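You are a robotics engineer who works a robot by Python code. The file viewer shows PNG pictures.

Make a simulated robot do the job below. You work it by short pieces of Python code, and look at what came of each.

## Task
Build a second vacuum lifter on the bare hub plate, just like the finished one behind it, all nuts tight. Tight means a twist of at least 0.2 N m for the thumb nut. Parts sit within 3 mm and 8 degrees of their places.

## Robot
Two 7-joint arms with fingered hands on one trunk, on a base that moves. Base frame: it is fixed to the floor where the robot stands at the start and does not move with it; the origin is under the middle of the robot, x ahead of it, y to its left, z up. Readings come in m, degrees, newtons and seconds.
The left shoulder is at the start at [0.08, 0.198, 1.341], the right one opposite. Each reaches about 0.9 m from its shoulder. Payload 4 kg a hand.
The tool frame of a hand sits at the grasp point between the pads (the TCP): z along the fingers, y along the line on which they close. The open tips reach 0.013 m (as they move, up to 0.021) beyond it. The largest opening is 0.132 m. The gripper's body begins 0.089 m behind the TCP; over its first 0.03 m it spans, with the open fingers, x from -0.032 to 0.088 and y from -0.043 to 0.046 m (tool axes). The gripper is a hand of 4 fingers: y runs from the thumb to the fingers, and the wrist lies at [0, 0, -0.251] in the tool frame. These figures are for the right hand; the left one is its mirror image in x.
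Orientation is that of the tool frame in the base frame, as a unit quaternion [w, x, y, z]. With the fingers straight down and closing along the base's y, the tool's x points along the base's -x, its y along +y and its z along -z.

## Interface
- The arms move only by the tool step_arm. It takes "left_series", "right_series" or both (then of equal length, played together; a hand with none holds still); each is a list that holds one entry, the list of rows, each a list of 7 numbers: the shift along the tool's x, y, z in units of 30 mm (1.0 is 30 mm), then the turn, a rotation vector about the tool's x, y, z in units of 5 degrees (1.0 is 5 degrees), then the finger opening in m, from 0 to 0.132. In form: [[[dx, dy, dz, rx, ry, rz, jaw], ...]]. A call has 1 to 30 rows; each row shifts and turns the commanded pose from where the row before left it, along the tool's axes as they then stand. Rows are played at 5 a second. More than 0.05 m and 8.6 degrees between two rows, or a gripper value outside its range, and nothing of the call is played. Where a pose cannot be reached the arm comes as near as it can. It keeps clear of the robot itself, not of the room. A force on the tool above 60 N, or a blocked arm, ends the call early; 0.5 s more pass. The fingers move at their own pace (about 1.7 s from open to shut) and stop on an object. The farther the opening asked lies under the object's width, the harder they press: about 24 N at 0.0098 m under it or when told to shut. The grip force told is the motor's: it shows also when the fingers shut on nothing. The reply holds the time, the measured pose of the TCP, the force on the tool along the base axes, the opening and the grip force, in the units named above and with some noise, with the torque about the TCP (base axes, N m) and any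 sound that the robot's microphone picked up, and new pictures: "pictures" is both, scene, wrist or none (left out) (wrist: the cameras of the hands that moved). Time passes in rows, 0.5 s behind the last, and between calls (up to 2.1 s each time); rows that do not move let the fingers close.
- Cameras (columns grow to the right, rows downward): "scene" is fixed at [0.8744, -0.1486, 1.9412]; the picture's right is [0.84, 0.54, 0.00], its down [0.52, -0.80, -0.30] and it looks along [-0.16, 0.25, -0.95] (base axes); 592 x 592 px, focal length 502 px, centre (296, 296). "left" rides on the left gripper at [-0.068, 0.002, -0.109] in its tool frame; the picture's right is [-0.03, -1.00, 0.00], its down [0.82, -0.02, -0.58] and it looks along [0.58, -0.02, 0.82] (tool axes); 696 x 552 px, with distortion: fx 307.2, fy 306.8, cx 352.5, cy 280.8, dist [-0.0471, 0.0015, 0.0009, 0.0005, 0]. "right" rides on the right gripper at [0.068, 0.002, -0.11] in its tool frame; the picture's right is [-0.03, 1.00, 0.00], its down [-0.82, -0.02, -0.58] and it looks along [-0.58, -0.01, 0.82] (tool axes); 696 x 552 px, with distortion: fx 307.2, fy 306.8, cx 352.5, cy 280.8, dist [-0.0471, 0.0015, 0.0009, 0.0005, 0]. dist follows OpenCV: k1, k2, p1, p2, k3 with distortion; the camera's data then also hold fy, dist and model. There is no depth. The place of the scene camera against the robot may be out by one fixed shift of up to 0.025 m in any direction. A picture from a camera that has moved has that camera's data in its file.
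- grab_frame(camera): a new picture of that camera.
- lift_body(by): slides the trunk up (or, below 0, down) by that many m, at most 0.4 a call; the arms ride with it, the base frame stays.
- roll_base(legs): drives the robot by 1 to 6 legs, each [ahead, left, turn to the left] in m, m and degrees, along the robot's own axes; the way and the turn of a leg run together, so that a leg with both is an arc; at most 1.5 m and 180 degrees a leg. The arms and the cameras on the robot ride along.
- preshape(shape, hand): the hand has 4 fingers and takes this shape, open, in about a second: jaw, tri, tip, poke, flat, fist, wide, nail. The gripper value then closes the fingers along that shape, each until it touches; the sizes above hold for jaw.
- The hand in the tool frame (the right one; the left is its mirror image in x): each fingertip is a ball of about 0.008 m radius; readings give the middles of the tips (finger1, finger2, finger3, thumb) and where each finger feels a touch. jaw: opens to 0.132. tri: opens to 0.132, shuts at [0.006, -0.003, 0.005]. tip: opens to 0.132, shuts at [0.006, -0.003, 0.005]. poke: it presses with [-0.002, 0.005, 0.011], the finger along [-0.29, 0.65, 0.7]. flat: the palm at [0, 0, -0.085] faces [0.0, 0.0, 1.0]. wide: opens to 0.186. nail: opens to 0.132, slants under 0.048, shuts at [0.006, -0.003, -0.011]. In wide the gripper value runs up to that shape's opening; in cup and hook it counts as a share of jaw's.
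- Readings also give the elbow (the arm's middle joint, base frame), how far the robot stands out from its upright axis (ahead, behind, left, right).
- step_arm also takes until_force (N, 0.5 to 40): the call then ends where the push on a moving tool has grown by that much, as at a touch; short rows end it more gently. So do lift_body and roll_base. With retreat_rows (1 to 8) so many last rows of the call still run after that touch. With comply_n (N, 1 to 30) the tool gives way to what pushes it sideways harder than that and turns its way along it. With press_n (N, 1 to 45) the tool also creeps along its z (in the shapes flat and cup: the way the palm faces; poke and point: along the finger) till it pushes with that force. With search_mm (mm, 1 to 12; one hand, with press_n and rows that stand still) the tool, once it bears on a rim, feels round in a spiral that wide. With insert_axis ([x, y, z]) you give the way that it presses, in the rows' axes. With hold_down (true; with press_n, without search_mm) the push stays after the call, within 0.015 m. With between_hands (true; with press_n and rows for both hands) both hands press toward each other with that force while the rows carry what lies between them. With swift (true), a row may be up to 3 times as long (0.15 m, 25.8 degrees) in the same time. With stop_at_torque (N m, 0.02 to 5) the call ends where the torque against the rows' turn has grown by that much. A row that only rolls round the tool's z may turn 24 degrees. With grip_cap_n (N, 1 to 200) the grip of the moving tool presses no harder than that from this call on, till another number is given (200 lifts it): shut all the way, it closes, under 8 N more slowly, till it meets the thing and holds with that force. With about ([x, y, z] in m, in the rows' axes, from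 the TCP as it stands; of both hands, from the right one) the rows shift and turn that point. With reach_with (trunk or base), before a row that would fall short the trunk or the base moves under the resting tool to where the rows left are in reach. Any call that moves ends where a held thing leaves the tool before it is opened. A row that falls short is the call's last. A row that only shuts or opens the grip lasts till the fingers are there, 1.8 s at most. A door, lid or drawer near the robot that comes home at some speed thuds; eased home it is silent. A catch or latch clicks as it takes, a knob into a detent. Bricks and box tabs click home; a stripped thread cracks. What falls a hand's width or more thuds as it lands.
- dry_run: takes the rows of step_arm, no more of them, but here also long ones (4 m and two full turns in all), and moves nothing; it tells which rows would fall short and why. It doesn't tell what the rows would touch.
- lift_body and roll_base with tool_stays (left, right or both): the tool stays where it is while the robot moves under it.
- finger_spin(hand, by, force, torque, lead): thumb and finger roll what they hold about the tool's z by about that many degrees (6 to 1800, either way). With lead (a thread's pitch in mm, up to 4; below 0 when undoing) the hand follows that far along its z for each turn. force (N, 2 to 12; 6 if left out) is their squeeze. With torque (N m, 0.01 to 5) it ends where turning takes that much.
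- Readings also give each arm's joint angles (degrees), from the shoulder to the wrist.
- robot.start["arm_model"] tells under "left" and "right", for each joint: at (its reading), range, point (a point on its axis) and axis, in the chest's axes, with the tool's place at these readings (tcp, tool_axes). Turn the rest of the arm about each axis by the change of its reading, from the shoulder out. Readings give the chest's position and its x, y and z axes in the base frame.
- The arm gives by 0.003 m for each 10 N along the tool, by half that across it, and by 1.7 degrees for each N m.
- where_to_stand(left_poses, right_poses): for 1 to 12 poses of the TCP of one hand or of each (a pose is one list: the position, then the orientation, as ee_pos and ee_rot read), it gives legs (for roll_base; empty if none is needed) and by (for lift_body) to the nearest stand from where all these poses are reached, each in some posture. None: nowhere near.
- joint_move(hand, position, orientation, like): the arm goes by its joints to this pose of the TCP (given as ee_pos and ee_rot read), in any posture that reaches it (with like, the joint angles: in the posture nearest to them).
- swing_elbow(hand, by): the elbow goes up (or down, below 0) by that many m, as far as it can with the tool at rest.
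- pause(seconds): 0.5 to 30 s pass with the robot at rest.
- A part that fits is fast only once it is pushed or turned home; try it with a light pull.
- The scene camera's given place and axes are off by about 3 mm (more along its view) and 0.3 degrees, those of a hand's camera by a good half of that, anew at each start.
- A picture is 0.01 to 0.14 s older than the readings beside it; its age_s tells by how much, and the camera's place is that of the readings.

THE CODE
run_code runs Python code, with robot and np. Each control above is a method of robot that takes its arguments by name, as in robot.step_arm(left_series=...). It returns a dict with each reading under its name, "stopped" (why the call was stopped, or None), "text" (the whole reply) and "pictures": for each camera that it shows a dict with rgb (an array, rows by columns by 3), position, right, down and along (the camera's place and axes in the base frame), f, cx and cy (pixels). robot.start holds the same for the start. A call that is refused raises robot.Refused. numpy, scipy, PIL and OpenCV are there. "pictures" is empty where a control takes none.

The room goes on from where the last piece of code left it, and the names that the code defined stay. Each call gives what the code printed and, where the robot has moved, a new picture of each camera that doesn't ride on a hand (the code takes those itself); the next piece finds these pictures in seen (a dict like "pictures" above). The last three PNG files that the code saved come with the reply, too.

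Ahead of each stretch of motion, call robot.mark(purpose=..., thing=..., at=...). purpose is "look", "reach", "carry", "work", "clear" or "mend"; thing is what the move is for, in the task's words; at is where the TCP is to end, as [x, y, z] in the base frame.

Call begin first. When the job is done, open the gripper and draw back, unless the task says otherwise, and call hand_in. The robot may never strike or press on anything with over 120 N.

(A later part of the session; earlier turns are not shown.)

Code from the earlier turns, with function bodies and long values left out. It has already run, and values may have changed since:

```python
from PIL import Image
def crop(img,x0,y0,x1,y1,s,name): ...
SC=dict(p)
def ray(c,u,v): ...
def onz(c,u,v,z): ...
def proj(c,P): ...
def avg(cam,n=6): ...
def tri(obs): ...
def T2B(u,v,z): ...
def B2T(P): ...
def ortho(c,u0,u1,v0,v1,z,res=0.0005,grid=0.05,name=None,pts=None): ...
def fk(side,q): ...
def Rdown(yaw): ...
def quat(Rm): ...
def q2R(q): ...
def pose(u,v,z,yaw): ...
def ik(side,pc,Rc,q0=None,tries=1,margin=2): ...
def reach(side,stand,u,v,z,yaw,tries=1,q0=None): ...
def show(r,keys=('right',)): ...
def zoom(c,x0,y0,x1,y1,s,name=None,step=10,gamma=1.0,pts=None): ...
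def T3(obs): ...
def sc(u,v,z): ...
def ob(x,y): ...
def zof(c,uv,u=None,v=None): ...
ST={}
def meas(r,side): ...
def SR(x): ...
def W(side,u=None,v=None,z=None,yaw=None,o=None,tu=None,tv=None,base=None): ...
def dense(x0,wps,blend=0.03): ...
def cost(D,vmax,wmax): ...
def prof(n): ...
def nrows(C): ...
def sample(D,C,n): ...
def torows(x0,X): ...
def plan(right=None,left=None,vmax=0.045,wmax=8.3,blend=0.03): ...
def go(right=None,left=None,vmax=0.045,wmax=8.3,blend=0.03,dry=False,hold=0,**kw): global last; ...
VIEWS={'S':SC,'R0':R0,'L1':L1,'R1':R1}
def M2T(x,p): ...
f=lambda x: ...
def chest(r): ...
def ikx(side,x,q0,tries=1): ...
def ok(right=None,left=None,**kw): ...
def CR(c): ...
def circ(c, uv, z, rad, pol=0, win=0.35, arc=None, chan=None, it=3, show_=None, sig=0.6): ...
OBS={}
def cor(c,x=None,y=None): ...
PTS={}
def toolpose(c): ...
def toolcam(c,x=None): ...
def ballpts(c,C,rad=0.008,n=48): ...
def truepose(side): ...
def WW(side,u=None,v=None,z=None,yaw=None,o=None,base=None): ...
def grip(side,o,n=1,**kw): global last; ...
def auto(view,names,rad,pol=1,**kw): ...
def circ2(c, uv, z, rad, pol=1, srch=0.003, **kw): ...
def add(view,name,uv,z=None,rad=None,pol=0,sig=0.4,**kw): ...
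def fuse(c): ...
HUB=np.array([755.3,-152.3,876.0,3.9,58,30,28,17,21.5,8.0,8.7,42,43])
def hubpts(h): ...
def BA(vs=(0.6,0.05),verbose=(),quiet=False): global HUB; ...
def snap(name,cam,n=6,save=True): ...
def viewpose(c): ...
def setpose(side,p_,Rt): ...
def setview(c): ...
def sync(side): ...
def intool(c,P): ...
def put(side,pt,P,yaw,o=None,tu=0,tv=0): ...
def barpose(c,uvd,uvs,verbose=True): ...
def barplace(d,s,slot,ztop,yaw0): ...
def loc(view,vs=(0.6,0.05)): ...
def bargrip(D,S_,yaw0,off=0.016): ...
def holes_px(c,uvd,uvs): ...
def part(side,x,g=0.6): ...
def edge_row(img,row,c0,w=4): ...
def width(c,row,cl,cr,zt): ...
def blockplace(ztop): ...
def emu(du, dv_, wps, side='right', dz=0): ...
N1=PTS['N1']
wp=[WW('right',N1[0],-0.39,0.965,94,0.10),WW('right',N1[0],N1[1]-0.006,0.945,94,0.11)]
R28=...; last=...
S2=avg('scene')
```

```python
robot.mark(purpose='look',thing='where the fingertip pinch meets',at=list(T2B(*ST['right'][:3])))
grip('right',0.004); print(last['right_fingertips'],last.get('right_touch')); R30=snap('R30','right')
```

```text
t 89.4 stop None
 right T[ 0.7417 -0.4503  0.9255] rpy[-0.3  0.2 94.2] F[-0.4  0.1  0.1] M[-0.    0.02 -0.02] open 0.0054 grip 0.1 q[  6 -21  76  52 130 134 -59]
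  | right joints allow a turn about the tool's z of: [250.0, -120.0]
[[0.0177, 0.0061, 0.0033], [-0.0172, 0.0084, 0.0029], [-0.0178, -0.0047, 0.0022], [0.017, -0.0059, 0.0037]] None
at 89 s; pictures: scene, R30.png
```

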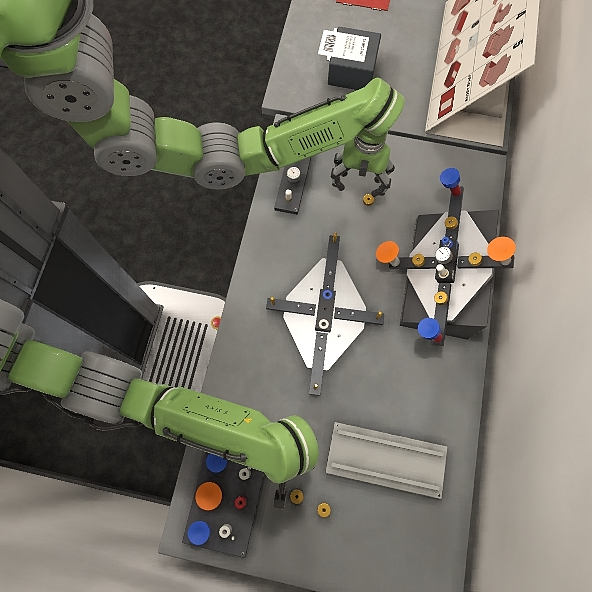

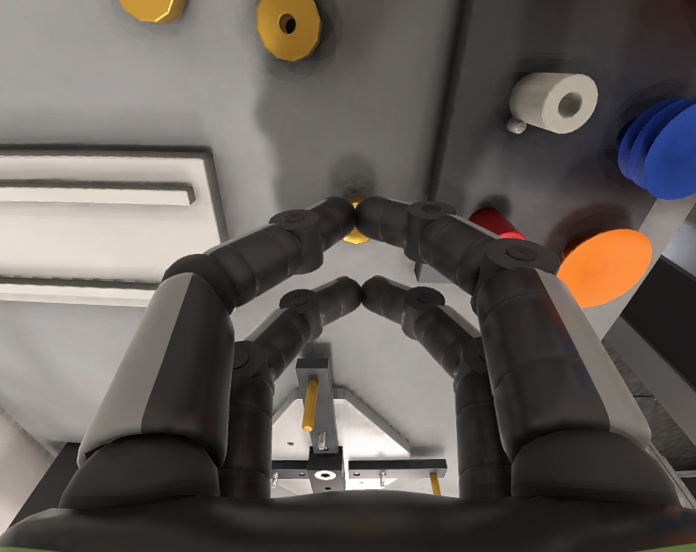

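```python
def onx(c,uv,xx):
    o,d=ray(toolcam(c),*uv); return ((o+d*(xx-o[0])/d[0])*1000).round(1)
R29=VIEWS['R29'];R30=VIEWS['R30']
def xsolve(c,uvf,uvr):
    # the same joint on the front and on the rear finger lie 36 mm apart in x
    tc=toolcam(c); o,d1=ray(tc,*uvf); _,d2=ray(tc,*uvr)
    t=np.linalg.lstsq(np.stack([d1,-d2],1),np.array([0.036,0,0]),rcond=None)[0]; return ((o+d1*t[0])*1000).round(1)
print('distal joint face',xsolve(R29,(246,220),(260,302)),xsolve(R29,(465,209),(453,296)))
for xx in (0.027,0.030): print('mid joint',onx(R29,(563,257),xx),onx(R29,(604,262),xx),onx(R29,(563,243),xx),onx(R30,(525,254),xx),onx(R28,(622,270),xx))
print('distal rim',onx(R29,(465,201),0.026),onx(R29,(490,210),0.026),onx(R29,(443,210),0.026))
zoom(R29,380,180,680,470,3,'a.png',20,gamma=0.6);
```

```text
distal joint face [ 22.4 -37.8  -9.3] [ 25.7  36.  -12.2]
mid joint [ 27.   49.4 -45.4] [ 27.  58. -48.] [ 27.   53.4 -38.5] [ 27.   40.9 -43.7] [ 27.   59.9 -51.4]
mid joint [ 30.   45.5 -50.3] [ 30.   53.4 -52.6] [ 30.   49.2 -43.9] [ 30.   37.7 -48.7] [ 30.   55.2 -55.8]
distal rim [26.  37.9 -5.9] [ 26.   43.5 -14.1] [ 26.   28.4 -13.4]
at 89 s; pictures: a.png
```

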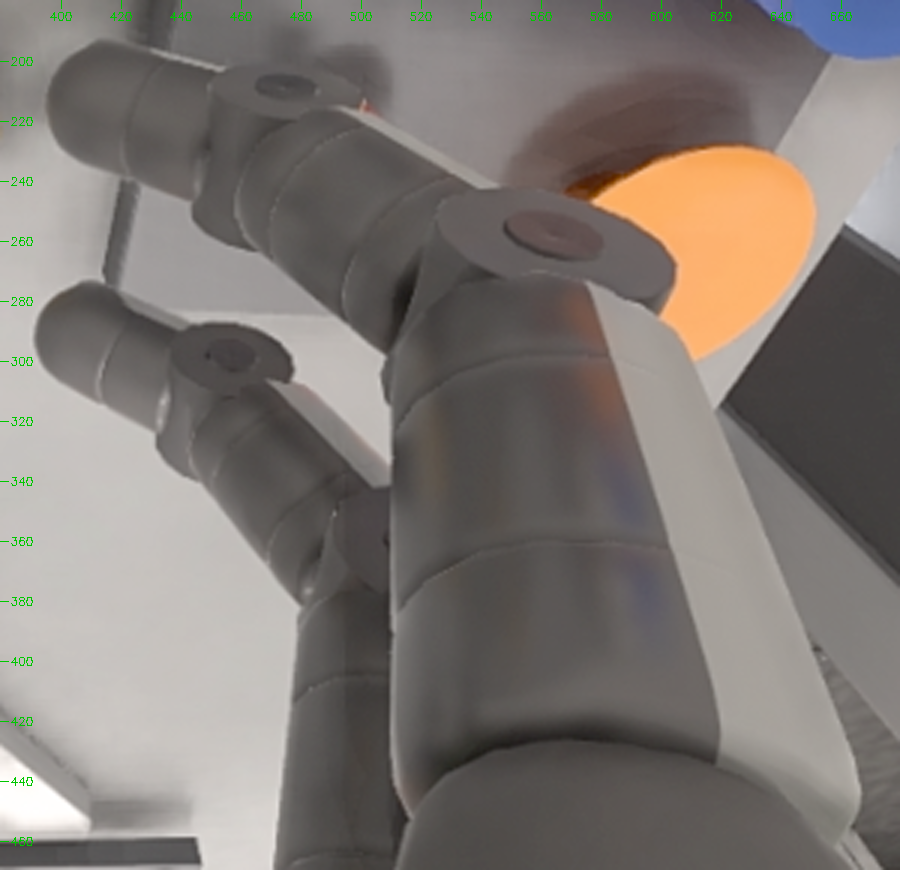

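```python
PIN={'right':np.array([0.018,0,0.0045]),'left':np.array([-0.018,0,0.0045])}
auto('R30',['N2'],0.0033); auto('R30',['SW1'],0.0042); auto('R30',['rk'],0.0014); loc('R30'); print(setview(R30))
N1=PTS['N1']; x=put('right',PIN['right'],[N1[0],N1[1],0.8722],94,0.037); print(x)
robot.mark(purpose='reach',thing='first thumb nut',at=list(T2B(*x[:3])))
go([W('right',z=0.905,base=x),W('right',z=0.886,base=x)],vmax=0.01,blend=0.01,hold=1)
R31=snap('R31','right')
auto('R31',['N1'],0.0033); auto('R31',['SW1'],0.0042); auto('R31',['N2'],0.0033);loc('R31'); print(setview(R31),(x-ST['right'])[:3]*1000,last['right_fingertips'])
```

```text
R30 N2 [286.9  23.4] [ 0.7742 -0.5307] d 6.7 rms 0.04 good 1.00
R30 SW1 [569.5 104.6] [ 0.6663 -0.5102] d 8.6 rms 0.04 good 1.00
R30 rk [222.4 300.7] [ 0.8267 -0.3848] d 2.5 rms 0.12 good 0.65
  dropped
R30 dv [-0.48 -0.09  0.4  -0.   -0.01 -0.  ] {'N2': [0.0, 0.0], 'SW1': [-0.1, -0.0]}
[ 0.7427 -0.4508  0.9254 94.2476 -0.0954 -0.2732  0.004 ]
[ 0.74085723 -0.42613199  0.8767     94.          0.          0.          0.037     ]
t 91.1 stop None
 right T[ 0.7399 -0.4272  0.8867] rpy[ 0.  -0.3 93.8] F[ 0.3 -0.1  0. ] M[-0.01  0.03  0.01] open 0.0371 grip 0.2 q[  2 -20  68  54 135 128 -52]
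  | right joints allow a turn about the tool's z of: [240.0, -130.0]
  err mm right [-0.9 -1.1  0.7] rows 8
R31 N1 [354. 210.] [ 0.7418 -0.4443] d 7.3 rms 0.15 good 1.00
R31 SW1 [700.7   4.6] [ 0.6657 -0.5115] d 10.1 rms 0.15 good 0.52
  dropped
R31 N2 [ 240.1 -114.7] [ 0.7751 -0.5331] d 8.0 rms 0.24 good 0.62
  dropped
R31 dv [-0.3   0.2   0.05 -0.   -0.   -0.  ] {'N1': [-0.1, 0.0]}
[ 0.7405 -0.4271  0.8863 93.8427  0.1746  0.1115  0.037 ] [ 0.3707934   1.01464917 -9.63235577] [[0.0182, 0.0255, 0.0043], [-0.0186, 0.0259, 0.0048], [-0.0185, -0.0248, 0.0042], [0.0183, -0.0274, 0.0051]]
at 91 s; pictures: scene, R31.png
```

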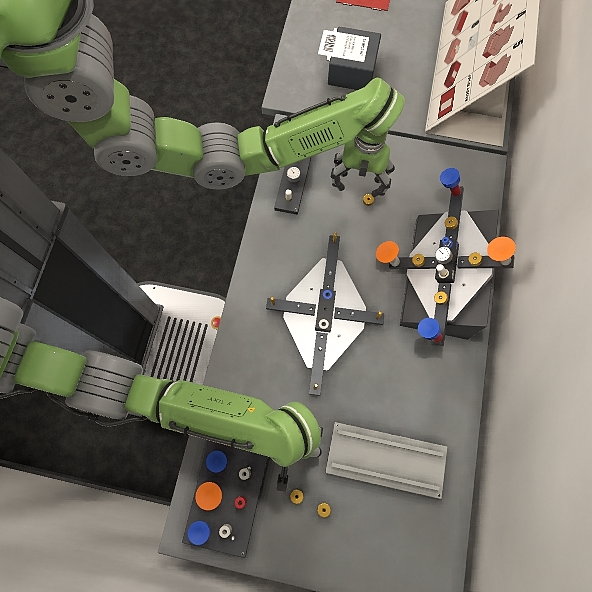

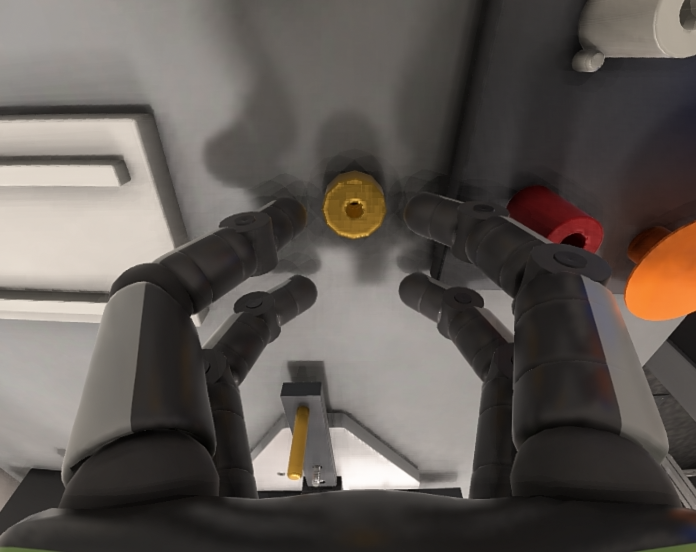

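```python
y=part('right',x,0.7)
go([y],vmax=0.006)
print(sync('right'))
grip('right',0.014); print(last['right_fingertips'],last.get('right_touch'))
R32=snap('R32','right',save=False); zoom(R32,240,140,470,340,4,'a.png',gamma=0.6,step=20);
```

```text
t 92.1 stop None
 right T[ 0.7401 -0.4245  0.8774] rpy[ 0.  -0.3 94.2] F[ 2.3 -0.   0.5] M[-0.01  0.   -0.03] open 0.0370 grip 0.1 q[  2 -19  66  54 136 126 -51]
  | right joints allow a turn about the tool's z of: [240.0, -130.0]
  err mm right [-0.6  1.9  0.7] rows 2
[ 0.7399 -0.4248  0.8766 94.1695  0.2523  0.1385  0.037 ]
t 93.2 stop None
 right T[ 0.7401 -0.4254  0.876 ] rpy[ 0.1 -0.4 94.3] F[ 0.  -0.5  0.8] M[0.03 0.01 0.03] open 0.0200 grip 8.9 q[  2 -20  66  54 136 126 -51]
  | right joints allow a turn about the tool's z of: [240.0, -130.0]
[[0.0178, 0.0168, 0.0033], [-0.018, 0.0052, 0.0003], [-0.0189, -0.0053, -0.0007], [0.018, -0.017, 0.0043]] [[0.0179, 0.0127, 0.0035], None, None, [0.0193, -0.0124, 0.0039]]
at 93 s; pictures: scene, a.png
```

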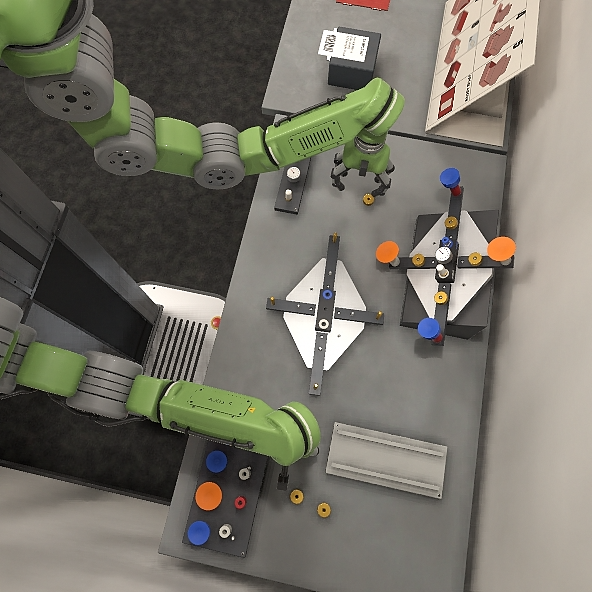

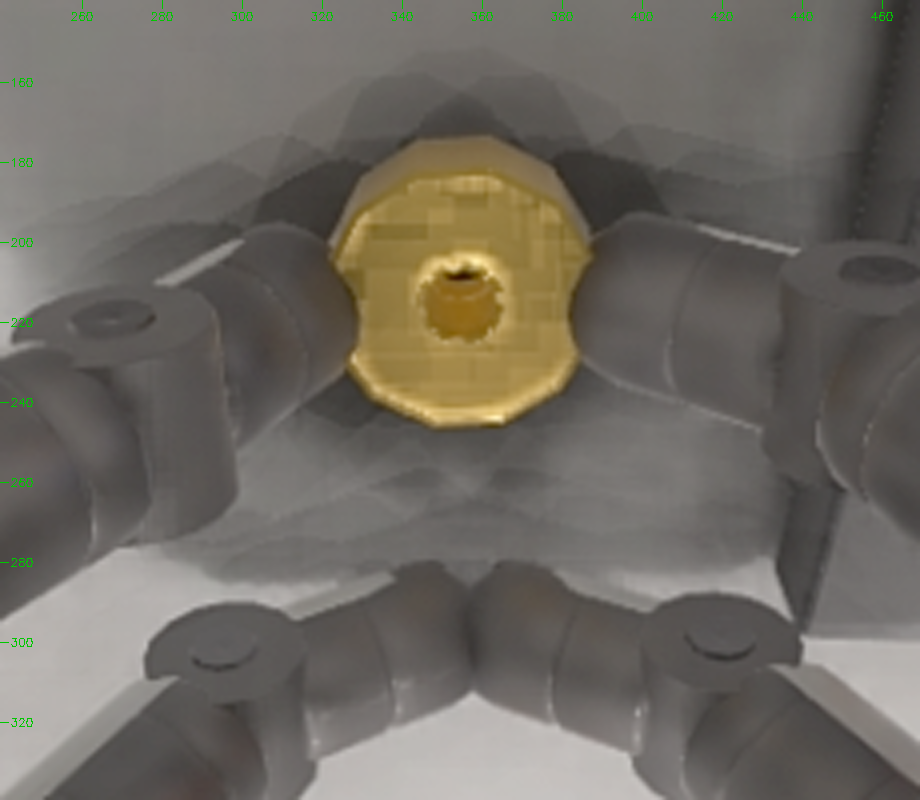

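```python
def nutin(c,zt=0.0,pin=None):
    side=c['cam']; cc=cor(c); p_,Rt=viewpose(c); z=p_[2]-zt
    uv=proj(cc,p_+Rt@np.array([PIN[side][0],0,zt]))[0]
    o=circ2(cc,uv,z,0.0118,-1,chan=(1,0.5,-1.5),srch=0.003)
    h=circ2(cc,o[0],z,0.0036,1,srch=0.001)
    print('outer',(intool(c,np.r_[o[1],z])*1000).round(2),round(o[2]*2000,1),o[3:],'hole',(intool(c,np.r_[h[1],z])*1000).round(2),round(h[2]*2000,1),h[3:])
    return intool(c,np.r_[h[1],z])
print(sync('right')); nt=nutin(R32,0.0)
x=put('right',nt,PTS['sRt']+[0,0,0.0126+0.010],-86)
robot.mark(purpose='carry',thing='first thumb nut',at=list(T2B(x[0],x[1],0.908)))
wp=[WW('right',z=0.96,yaw=85),W('right',z=0.96,yaw=-75,base=x),x]
if ok(wp): go(wp,blend=0.025); R33=snap('R33','right'); zoom(R33,240,60,470,340,4,'a.png',gamma=0.6,step=20,pts=proj(cor(R33),[T2B(*PTS[k]) for k in ('sRt','h1','dRt')]))
```

```text
[ 0.7396 -0.4255  0.8756 94.1765  0.2261  0.1058  0.014 ]
outer [18.9  -0.08 -0.08] 25.3 (np.float64(0.12514145243361016), np.float64(0.7916666666666666)) hole [18.94 -0.03 -0.08] 7.5 (np.float64(0.1574923380109317), np.float64(1.0))
25 ['every row is in reach']
t 98.7 stop None
 right T[ 0.7637 -0.2571  0.9227] rpy[ -0.   -0.2 -86.4] F[ 0.5  0.  -0.4] M[ 0.01 -0.01 -0.05] open 0.0203 grip 6.3 q[-20   7  31  75 118 150 134]
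  | right joints allow a turn about the tool's z of: [50.0, -330.0]
  err mm right [0.5 0.2 0.9] rows 25
at 99 s; pictures: scene, R33.png, a.png
```

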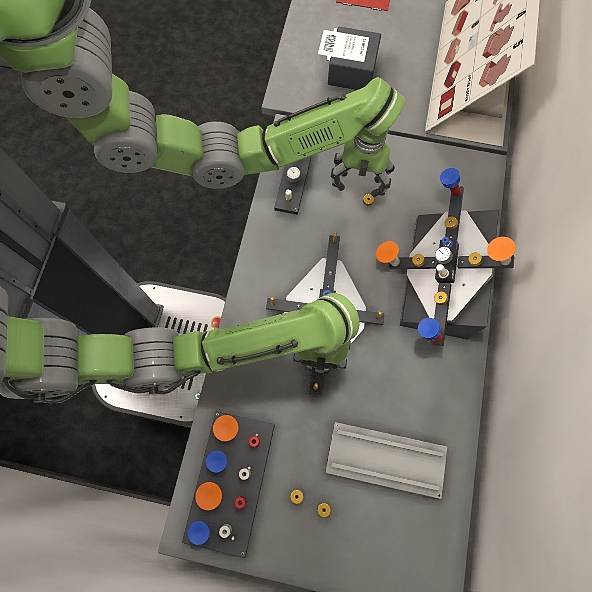

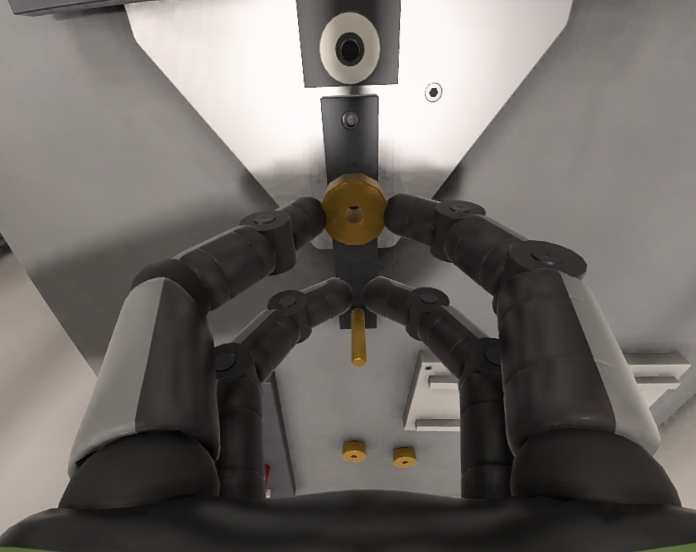

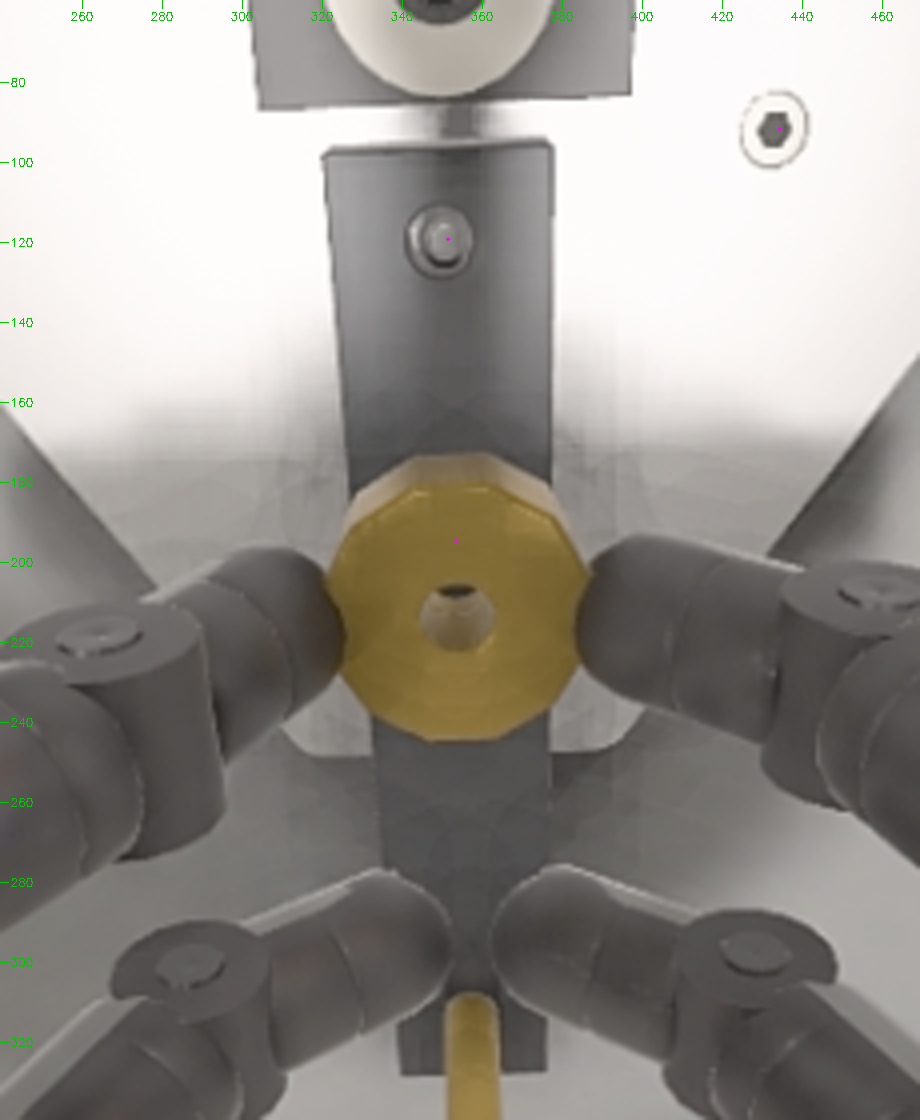

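```python
auto('R33',['h1'],0.0017,sig=0.25); auto('R33',['dRt'],0.0019,-1,sig=0.5,srch=0.0015); auto('R33',['N2','N3'],0.003); loc('R33')
add('R33','Pw',(349.5,48),0.8995,0.0104,-1,sig=0.3)
nt=nutin(R33,0.0005); nt[0]-=0.0002
print(setview(R33)); x=put('right',nt,PTS['sRt']+[0,0,0.0126+0.003],-86); print((x-ST['right'])[:3]*1000)
y=part('right',x,0.8)
go([y,W('right',z=0.897,base=y)],vmax=0.003,blend=0.002,until_force=4)
print(sync('right'),last.get('right_touch'))
R34=snap('R34','right',save=False); auto('R34',['h1'],0.0017,sig=0.25); loc('R34'); nutin(R34,0.0005)
zoom(R34,240,60,470,340,4,'a.png',gamma=0.6,step=20,pts=proj(cor(R34),[T2B(*PTS[k]) for k in ('sRt','h1','dRt')]));
```

```text
R33 h1 [433.2  92. ] [ 0.7947 -0.1991] d 3.5 rms 0.05 good 1.00
R33 dRt [350.7 119.8] [ 0.7596 -0.2106] d 3.5 rms 0.08 good 0.83
R33 N2 [353.7 456.1] [ 0.7738 -0.5294] d 5.8 rms 0.16 good 1.00
R33 N3 [404.7 461.8] [ 0.83   -0.5412] d 5.6 rms 0.15 good 0.94
R33 dv [ 0.35  0.09 -0.54 -0.02  0.02 -0.01] {'h1': [0.0, 0.0], 'dRt': [-0.2, -0.3], 'N2': [0.2, -0.0], 'N3': [0.0, 0.2]}
R33 Pw [349.4  49.2] [ 0.7587 -0.1861] d 20.8 rms 0.00 good 1.00
outer [20.72 -0.53  0.43] 23.4 (np.float64(0.27183404517524323), np.float64(0.625)) hole [19.27 -0.25  0.44] 6.6 (np.float64(0.14687170272380018), np.float64(0.6666666666666666))
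[  0.7641  -0.2568   0.9229 -86.3215  -0.2003   0.0894   0.014 ]
[-0.65713471 -0.62572908 -7.57570919]
t 101.1 stop stopped in row 10 (right hand): the force on the tool changed by as much as was asked; the commanded pose now lies on the row's line, as far along as the tool got
 right T[ 0.7634 -0.2565  0.9045] rpy[  0.1  -0.2 -86.2] F[-1.2 -2.3  1. ] M[0.02 0.   0.07] open 0.0184 grip 8.5 q[-20   9  27  76 122 145 139]
  | right joints allow a turn about the tool's z of: [40.0, -330.0] | stopped in row 10 (right hand): the force on the tool changed by as much as was asked; the commanded pose now lies on the row's line, as far along as the tool got
  err mm right [0. 0. 0.] rows 11
[  0.7636  -0.2567   0.9049 -86.0971  -0.0982   0.0403   0.014 ] [[0.0181, 0.0108, 0.0047], None, None, [0.0189, -0.013, 0.0051]]
R34 h1 [445.   96.6] [ 0.7952 -0.1991] d 3.5 rms 0.03 good 1.00
R34 dv [ 0.01 -0.15 -0.09  0.    0.   -0.  ] {'h1': [0.0, -0.0]}
outer [18.02 -0.71  0.47] 25.7 (np.float64(0.12052143451479758), np.float64(0.8125)) hole [17.91 -0.71  0.47] 6.7 (np.float64(0.004012647009504853), np.float64(0.9375))
at 101 s; pictures: scene, a.png
```

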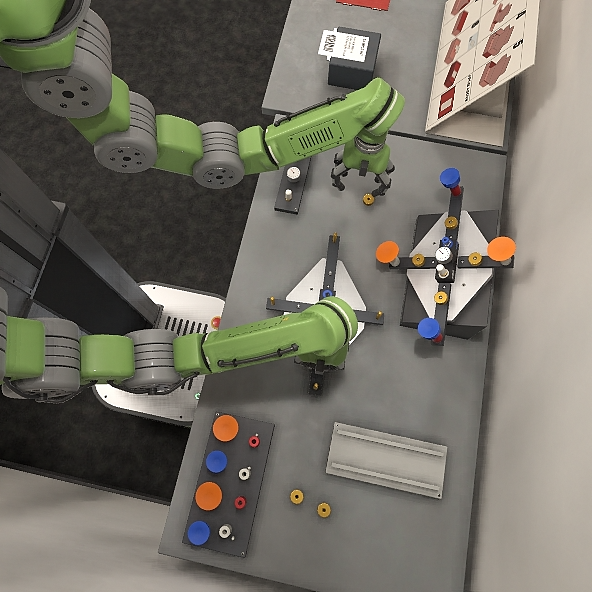

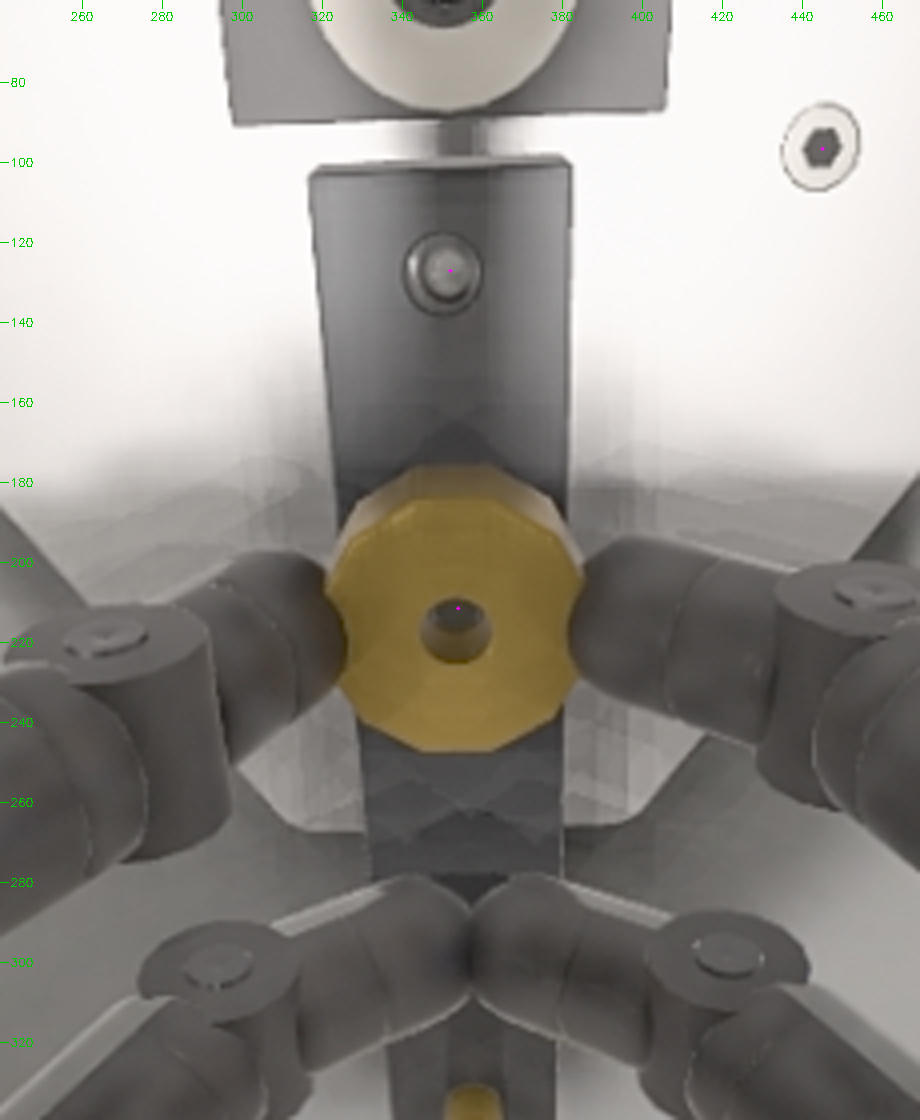

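```python
robot.mark(purpose='work',thing='first thumb nut',at=list(T2B(0.7634,-0.257,0.899)))
s_=ST['right']
go([W('right',s_[0]-0.0003,s_[1]-0.0005,s_[2]-0.005)],vmax=0.0015,until_force=5)
print(sync('right'),last.get('right_touch'))
R35=snap('R35','right',save=False); auto('R35',['h1'],0.0017,sig=0.25); loc('R35'); nutin(R35,0.0005)
zoom(R35,240,60,470,340,3,'a.png',gamma=0.6,step=20,pts=proj(cor(R35),[T2B(*PTS[k]) for k in ('sRt','h1','dRt')]));
```

```text
t 102.6 stop stopped in row 5 (right hand): the force on the tool changed by as much as was asked; the commanded pose now lies on the row's line, as far along as the tool got
 right T[ 0.7631 -0.2568  0.9042] rpy[  0.1  -0.2 -86.2] F[-0.5 -0.9  1.1] M[ 0.06 -0.    0.06] open 0.0184 grip 10.2 q[-20   8  26  76 122 145 139]
  | right joints allow a turn about the tool's z of: [30.0, -330.0] | stopped in row 5 (right hand): the force on the tool changed by as much as was asked; the commanded pose now lies on the row's line, as far along as the tool got
  err mm right [0. 0. 0.] rows 6
[  0.7632  -0.257    0.9045 -86.1128  -0.0823   0.015    0.014 ] [[0.0184, 0.0118, 0.0048], None, None, [0.0184, -0.0128, 0.0047]]
R35 h1 [446.2  96.1] [ 0.7952 -0.1992] d 3.5 rms 0.03 good 1.00
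R35 dv [ 0.   -0.19 -0.12  0.    0.   -0.  ] {'h1': [0.0, -0.0]}
outer [22.47 -0.28  0.47] 22.5 (np.float64(0.16521380857696405), np.float64(0.6666666666666666)) hole [22.19  0.96  0.47] 7.8 (np.float64(0.48120267686297064), np.float64(0.6875))
at 103 s; pictures: scene, a.png
```

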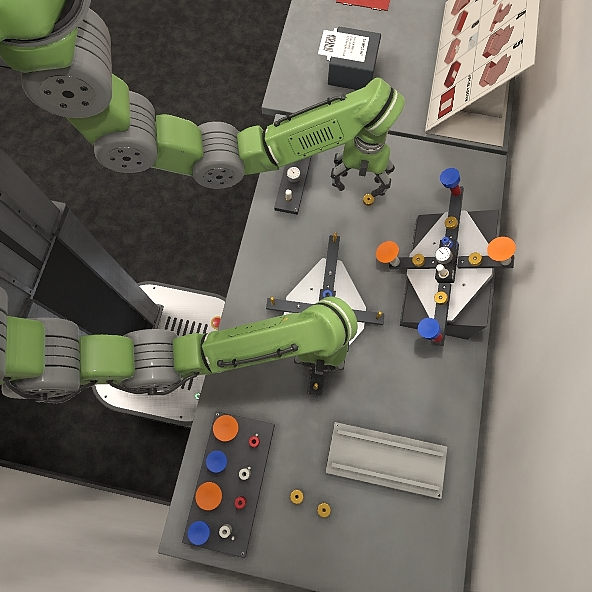

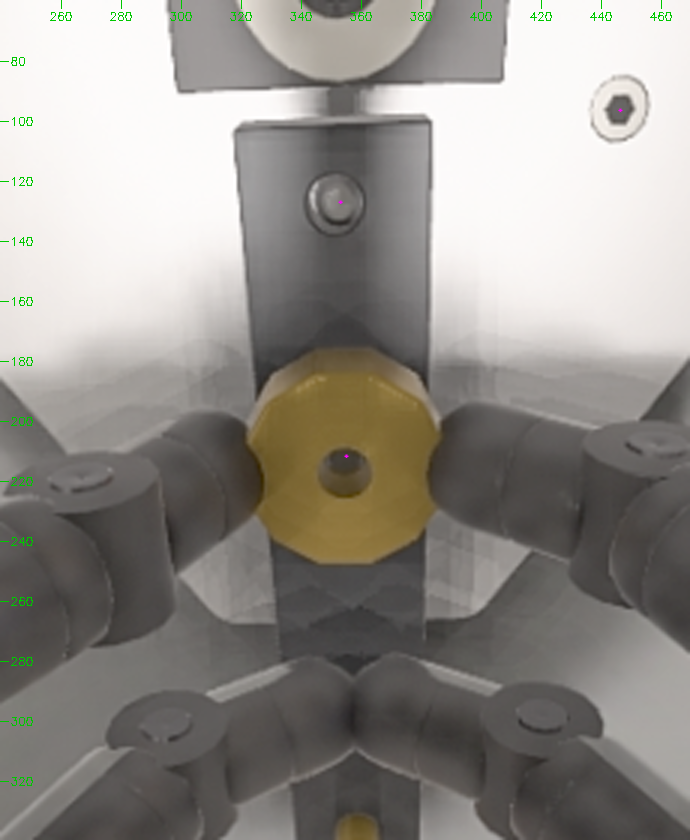

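```python
last=robot.finger_spin(hand='right',by=360,lead=1.0,torque=0.25); show(last); print(last['right_fingertips'],last.get('right_touch')); print([k for k in last if not k.startswith(('left','right'))])
print(sync('right'))
R36=snap('R36','right',save=False); auto('R36',['h1'],0.0017,sig=0.25); loc('R36')
zoom(R36,240,60,470,340,3,'a.png',gamma=0.6,step=20,pts=proj(cor(R36),[T2B(*PTS[k]) for k in ('sRt','h1','dRt')]));
```

```text
t 120.8 stop the grip shut on nothing
 right T[ 0.764  -0.2389  0.9021] rpy[  0.   -0.1 -71.7] F[-1.9  3.7  0.2] M[0.02 0.   0.02] open 0.0041 grip 9.0 q[-22  10  25  76 123 144 127]
  | fingers rolled: 46.0 | strokes: 1 | stopped: the grip shut on nothing
[[0.0173, 0.0046, 0.0018], [-0.0177, 0.0054, 0.0054], [-0.0186, -0.0046, 0.0047], [0.0191, -0.0077, 0.0031]] [[0.0151, 0.0025, 0.0036], None, None, [0.0154, -0.0035, 0.003]]
['stopped', 'text', 't', 'trunk travel left (down, up)', 'robot x, y, heading', 'stands out', 'chest position', 'chest axes', 'fingers rolled', 'strokes', 'pictures']
[  0.7636  -0.2392   0.9023 -71.7634  -0.244   -0.1399   0.014 ]
R36 h1 [454.1 169.4] [ 0.7951 -0.1994] d 3.4 rms 0.04 good 1.00
R36 dv [ 0.19 -0.3  -0.17  0.01  0.   -0.  ] {'h1': [0.0, -0.0]}
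at 121 s; pictures: scene, a.png
```

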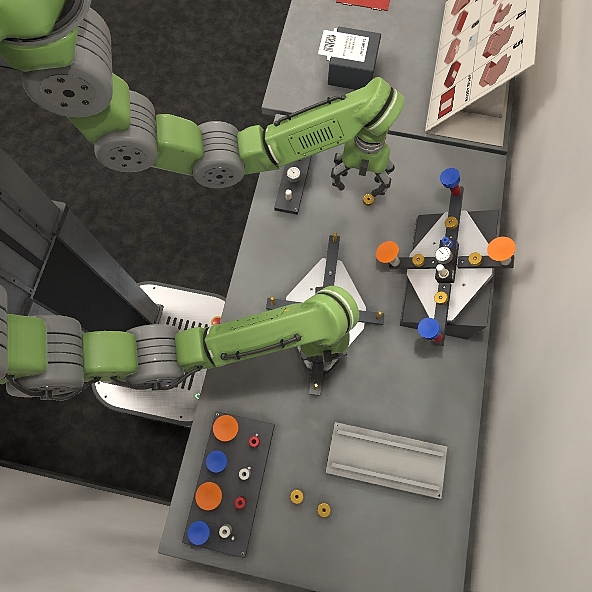

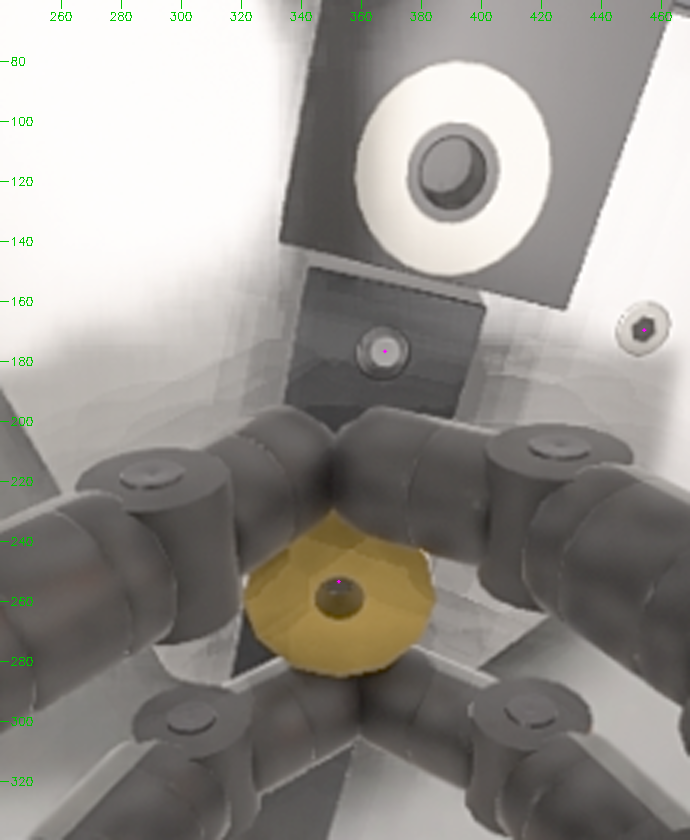

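```python
def axis_z(c,uv,P):
    return zof(cor(c),uv,P[0],P[1])
def nutz(view,stud,z0):
    c=VIEWS[view]; cc=cor(c); P=PTS[stud].copy(); 
    uv=proj(cc,T2B(P[0],P[1],z0))[0]
    h=circ2(cc,uv,z0,0.0033,1,chan=(1,0.3,-1),srch=0.0015); print('hole',h[0].round(1),round(h[2]*2000,1),h[3:],'->',axis_z(c,h[0],P)); return h
nutz('R35','sRt',0.904); nutz('R36','sRt',0.904)
def roll(side,deg,o,step=23.5):
    n=int(np.ceil(abs(deg)/step)); return [[0,0,0,0,0,deg/n/5,float(o)]]*n
def rows_(side,rows,**kw):
    global last
    last=robot.step_arm(**{side+'_series':[rows]},**kw); ST[side][6]=rows[-1][6]
    if not last['stopped']: ST[side][3]-=sum(r_[5] for r_ in rows)*5
    show(last,(side,)); return last
print(setview(R36))
P=PTS['sRt']; robot.mark(purpose='work',thing='first thumb nut',at=list(T2B(P[0],P[1],0.9005)))
x=WW('right',P[0],P[1],0.9008,None,0.018)
rows=torows(ST['right'],[W('right',o=0.018),x]); ST['right']=x
rows_('right',rows+roll('right',-290,0.018)); print(last['right_fingertips'],last.get('right_touch')); print(sync('right'))
R37=snap('R37','right')
```

```text
hole [354.5 217.5] 6.7 (np.float64(0.006229095890351389), np.float64(1.0)) -> [ 0.7617 -0.2384  0.9049]
hole [352.7 259.1] 6.6 (np.float64(0.005603455585801581), np.float64(1.0)) -> [ 0.762  -0.2383  0.9039]
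[  0.7637  -0.2388   0.9023 -71.7608  -0.2379  -0.1412   0.014 ]
t 126.2 stop None
 right T[ 0.7644 -0.2418  0.9009] rpy[  -0.5   -0.1 -141.6] F[-0.5  0.5 -0.3] M[ 0.03 -0.01 -0.02] open 0.0194 grip 0.1 q[ -22   -5   64   41  137  124 -150]
  | right joints allow a turn about the tool's z of: [340.0, -30.0]
[[0.0183, 0.017, 0.0049], [-0.0177, 0.0163, 0.005], [-0.0178, -0.0163, 0.0051], [0.0193, -0.0174, 0.0049]] None
[  0.764   -0.2416   0.9005 218.4275   0.3397   0.3997   0.018 ]
at 126 s; pictures: scene, R37.png
```

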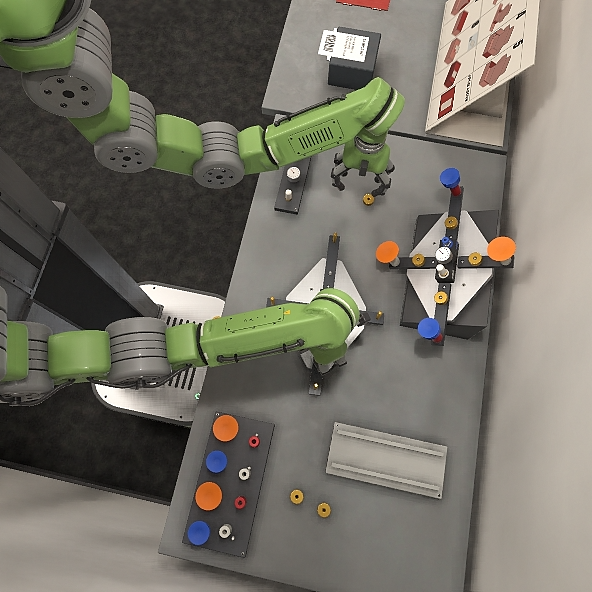

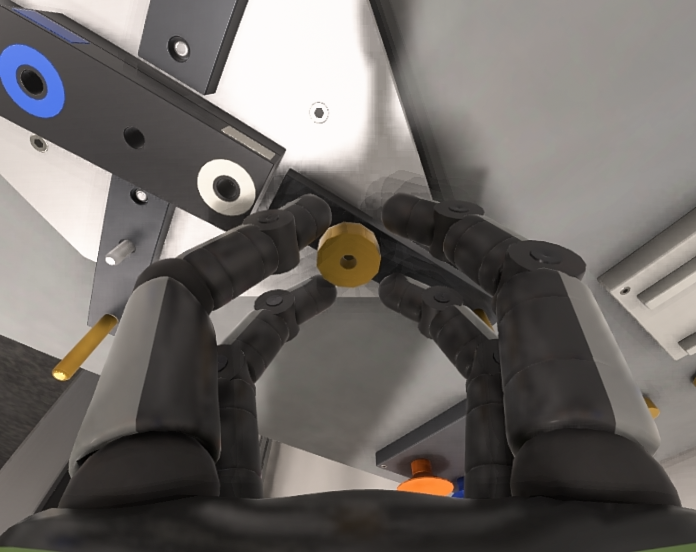

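```python
def ports(view,names=('Pw','Pm','Pb')):
    for n in names:
        c=cor(VIEWS[view]); uv=proj(c,T2B(*PTS[n]))[0]
        if not(5<uv[0]<690 and 5<uv[1]<545): continue
        if n=='Pm': add(view,n,uv,PTS[n][2],0.0034,1,sig=0.3)
        else: add(view,n,uv,PTS[n][2],0.0049,1,sig=0.25,chan=(0,0,1))
hc=np.r_[HUB[:2]/1000,0.8995]; hv=np.array([-np.sin(np.radians(HUB[3])),np.cos(np.radians(HUB[3])),0]); hu=np.array([hv[1],-hv[0],0])
PTS['Pw']=hc-0.033*hv; PTS['Pm']=hc.copy(); PTS['Pb']=hc+0.033*hv
ports('R37'); ports('R36',['Pw']); auto('R37',['h1','h2'],0.0017,sig=0.25); auto('R37',['dFt'],0.0019,-1,sig=0.4); auto('R37',['rk'],0.0014)
ports('R28',['Pw','Pb']); ports('R27')
BA(quiet=True,verbose=('P',))
nutz('R37','sRt',0.904)
print(setview(R37)); P=PTS['sRt']
x=WW('right',P[0],P[1],0.9005,None,0.018); y=part('right',x,0.85); y[4:6]=ST['right'][4:6]*0.5
go([y],vmax=0.006)
grip('right',0.0); print(last['right_fingertips'],last.get('right_touch')); print(sync('right'))
R38=snap('R38','right',save=False); zoom(R38,240,160,470,340,4,'a.png',gamma=0.6,step=20);
```

```text
R37 Pw [226.  188.4] [ 0.7589 -0.1864] d 9.8 rms 0.01 good 1.00
R37 Pm [133.6 137.5] [ 0.7566 -0.1534] d 6.8 rms 0.10 good 1.00
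R37 Pb [31.2 82. ] [ 0.7541 -0.1203] d 10.0 rms 0.00 good 1.00
R36 Pw [390.5 117.5] [ 0.7589 -0.1862] d 10.0 rms 0.00 good 1.00
R37 h1 [318.6 112.5] [ 0.7959 -0.1993] d 3.5 rms 0.04 good 1.00
R37 h2 [ 38.2 142.9] [ 0.7179 -0.1091] d 3.5 rms 0.03 good 1.00
R37 dFt [180.9  48.4] [ 0.7864 -0.1519] d 4.1 rms 0.03 good 1.00
R37 rk [625.  290.6] [ 0.8266 -0.381 ] d 2.7 rms 0.15 good 0.79
R28 Pw [328.5 455. ] [ 0.7587 -0.1844] d 8.6 rms 0.08 good 1.00
R28 Pb [333.1 481.6] [ 0.7539 -0.1183] d 7.0 rms 0.17 good 1.00
R27 Pw [355.8 179. ] [ 0.7583 -0.1858] d 9.9 rms 0.01 good 1.00
R27 Pm [358.1 261.3] [ 0.7555 -0.1525] d 6.8 rms 0.20 good 0.90
R27 Pb [358.  323.3] [ 0.7535 -0.1183] d 9.3 rms 0.25 good 1.00
right [-2.09  0.74  3.91 -0.09  0.09  0.09] sd [0.19 0.99 1.39 0.04 0.05 0.04]
HUB [ 755.95 -153.58  876.39    3.98   57.05   29.92   28.09   17.     22.76    8.57    9.33   36.02   48.11]
R11 rms 0.42 dv [-0.47 -0.36  0.32  0.01  0.01  0.01] [('bRt', [-1.0, 0.6])]
R37 rms 0.13 dv [-0.32  0.63 -0.46 -0.01 -0.02 -0.  ] []
Pw [ 0.7586 -0.1863  0.9005] [0.2 0.2 1.7]
Pm [ 0.7557 -0.1529  0.8994] [0.2 0.3 1.7]
Pb [ 0.7538 -0.1203  0.9006] [0.2 0.3 1.7]
hole [347.9 261.7] 6.6 (np.float64(0.025048164025125465), np.float64(1.0)) -> [ 0.7618 -0.2385  0.904 ]
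[  0.7635  -0.2415   0.9012 218.4146   0.3507   0.4178   0.018 ]
t 126.7 stop None
 right T[ 0.7608 -0.2376  0.9004] rpy[   0.3   -0.  -141.8] F[ 0.3 -0.  -0.1] M[-0.03  0.    0.02] open 0.0194 grip 0.1 q[ -22   -5   64   42  137  124 -149]
  | right joints allow a turn about the tool's z of: [340.0, -30.0]
  err mm right [-1.3  1.4 -0.1] rows 1
t 128.0 stop None
 right T[ 0.7608 -0.2381  0.9002] rpy[   0.3   -0.  -141.8] F[ 0.5 -0.4  0.3] M[ 0.01  0.02 -0.05] open 0.0003 grip 21.1 q[ -22   -5   64   42  137  124 -149]
  | right joints allow a turn about the tool's z of: [340.0, -30.0]
[[0.0184, 0.0048, 0.0054], [-0.0182, 0.0052, 0.0057], [-0.0171, -0.0052, 0.0053], [0.0185, -0.0063, 0.005]] None
[  0.7612  -0.2382   0.9005 218.1698  -0.0921  -0.0109   0.    ]
at 128 s; pictures: scene, a.png
```

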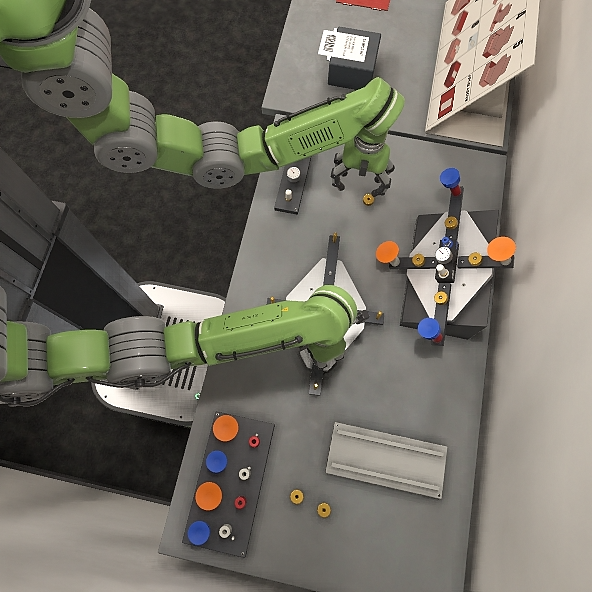

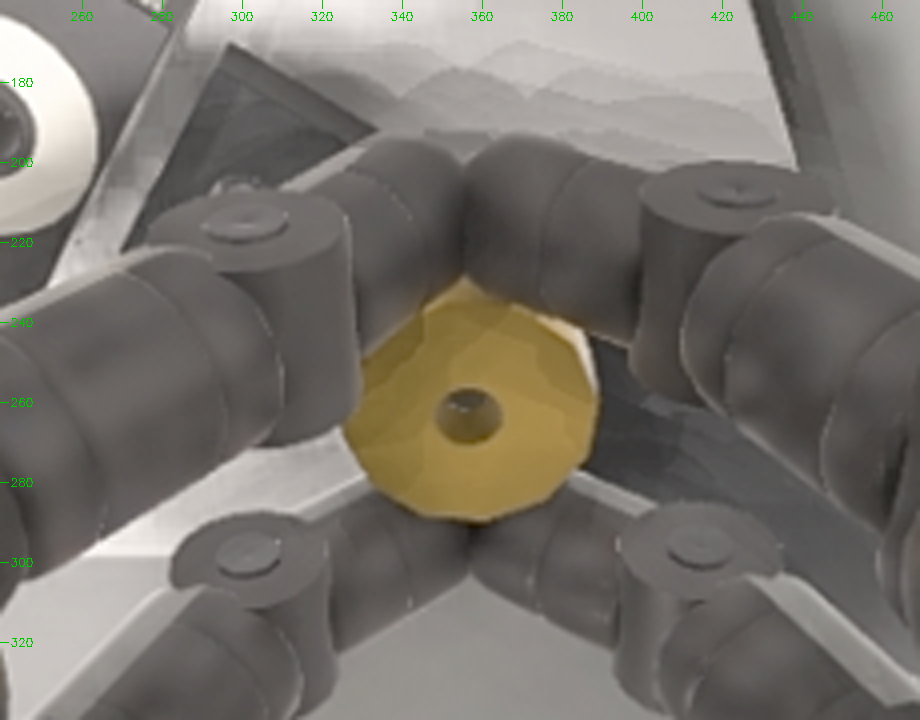

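```python
OFF=0.0075
P=PTS['sRt']; x=put('right',np.array([OFF,0,0]),[P[0],P[1],0.9025],ST['right'][3],0.024); x[4:6]=ST['right'][4:6]
rows=torows(ST['right'],[W('right',o=0.024),x]); ST['right']=x
rows_('right',rows+[[0,0,0,0,0,0,0.0]],grip_cap_n=9); print(last['right_fingertips'],last.get('right_touch'))
R39=snap('R39','right',save=False)
if last.get('right_touch'):
    try:
        rows_('right',roll('right',315,0.0,22.5),about=[OFF,0,0],stop_at_torque=0.15)
    except robot.Refused as e: print('refused',e)
    print(last['right_fingertips'],last.get('right_touch'),sync('right'))
R40=snap('R40','right',save=False); auto('R40',['h1'],0.0017,sig=0.25); ports('R40',['Pw']); loc('R40'); nutz('R40','sRt',0.903)
Image.fromarray(np.hstack([zoom(R39,270,170,440,330,3,gamma=0.6,step=20),zoom(R40,270,170,440,330,3,gamma=0.6,step=20)])).save('a.png')
```

```text
t 130.1 stop None
 right T[ 0.7568 -0.243   0.9037] rpy[   0.2   -0.1 -141.8] F[0.3 0.6 0.6] M[-0.03  0.04  0.  ] open 0.0124 grip 0.0 q[ -22   -8   65   43  136  125 -150]
  | right joints allow a turn about the tool's z of: [340.0, -30.0]
[[0.0181, 0.0157, 0.0042], [-0.0179, 0.0071, 0.0056], [-0.018, -0.0085, 0.005], [0.0194, -0.017, 0.0051]] [[0.0147, 0.0099, 0.0053], None, None, None]
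refused row 1 steps farther than a row can; nothing moved
[[0.0181, 0.0157, 0.0042], [-0.0179, 0.0071, 0.0056], [-0.018, -0.0085, 0.005], [0.0194, -0.017, 0.0051]] [[0.0147, 0.0099, 0.0053], None, None, None] [  0.7567  -0.2432   0.9033 218.2726  -0.17    -0.0141   0.    ]
R40 h1 [324.6  93.5] [ 0.7952 -0.1994] d 3.4 rms 0.05 good 1.00
R40 Pw [231.1 169.7] [ 0.7585 -0.1864] d 9.9 rms 0.00 good 1.00
R40 dv [-0.21 -0.27  0.18  0.01 -0.   -0.01] {'h1': [-0.1, -0.1], 'Pw': [0.1, 0.0]}
hole [355.3 245.6] 6.7 (np.float64(0.003680812319578836), np.float64(1.0)) -> [ 0.7618 -0.2385  0.904 ]
at 130 s; pictures: scene, a.png
```

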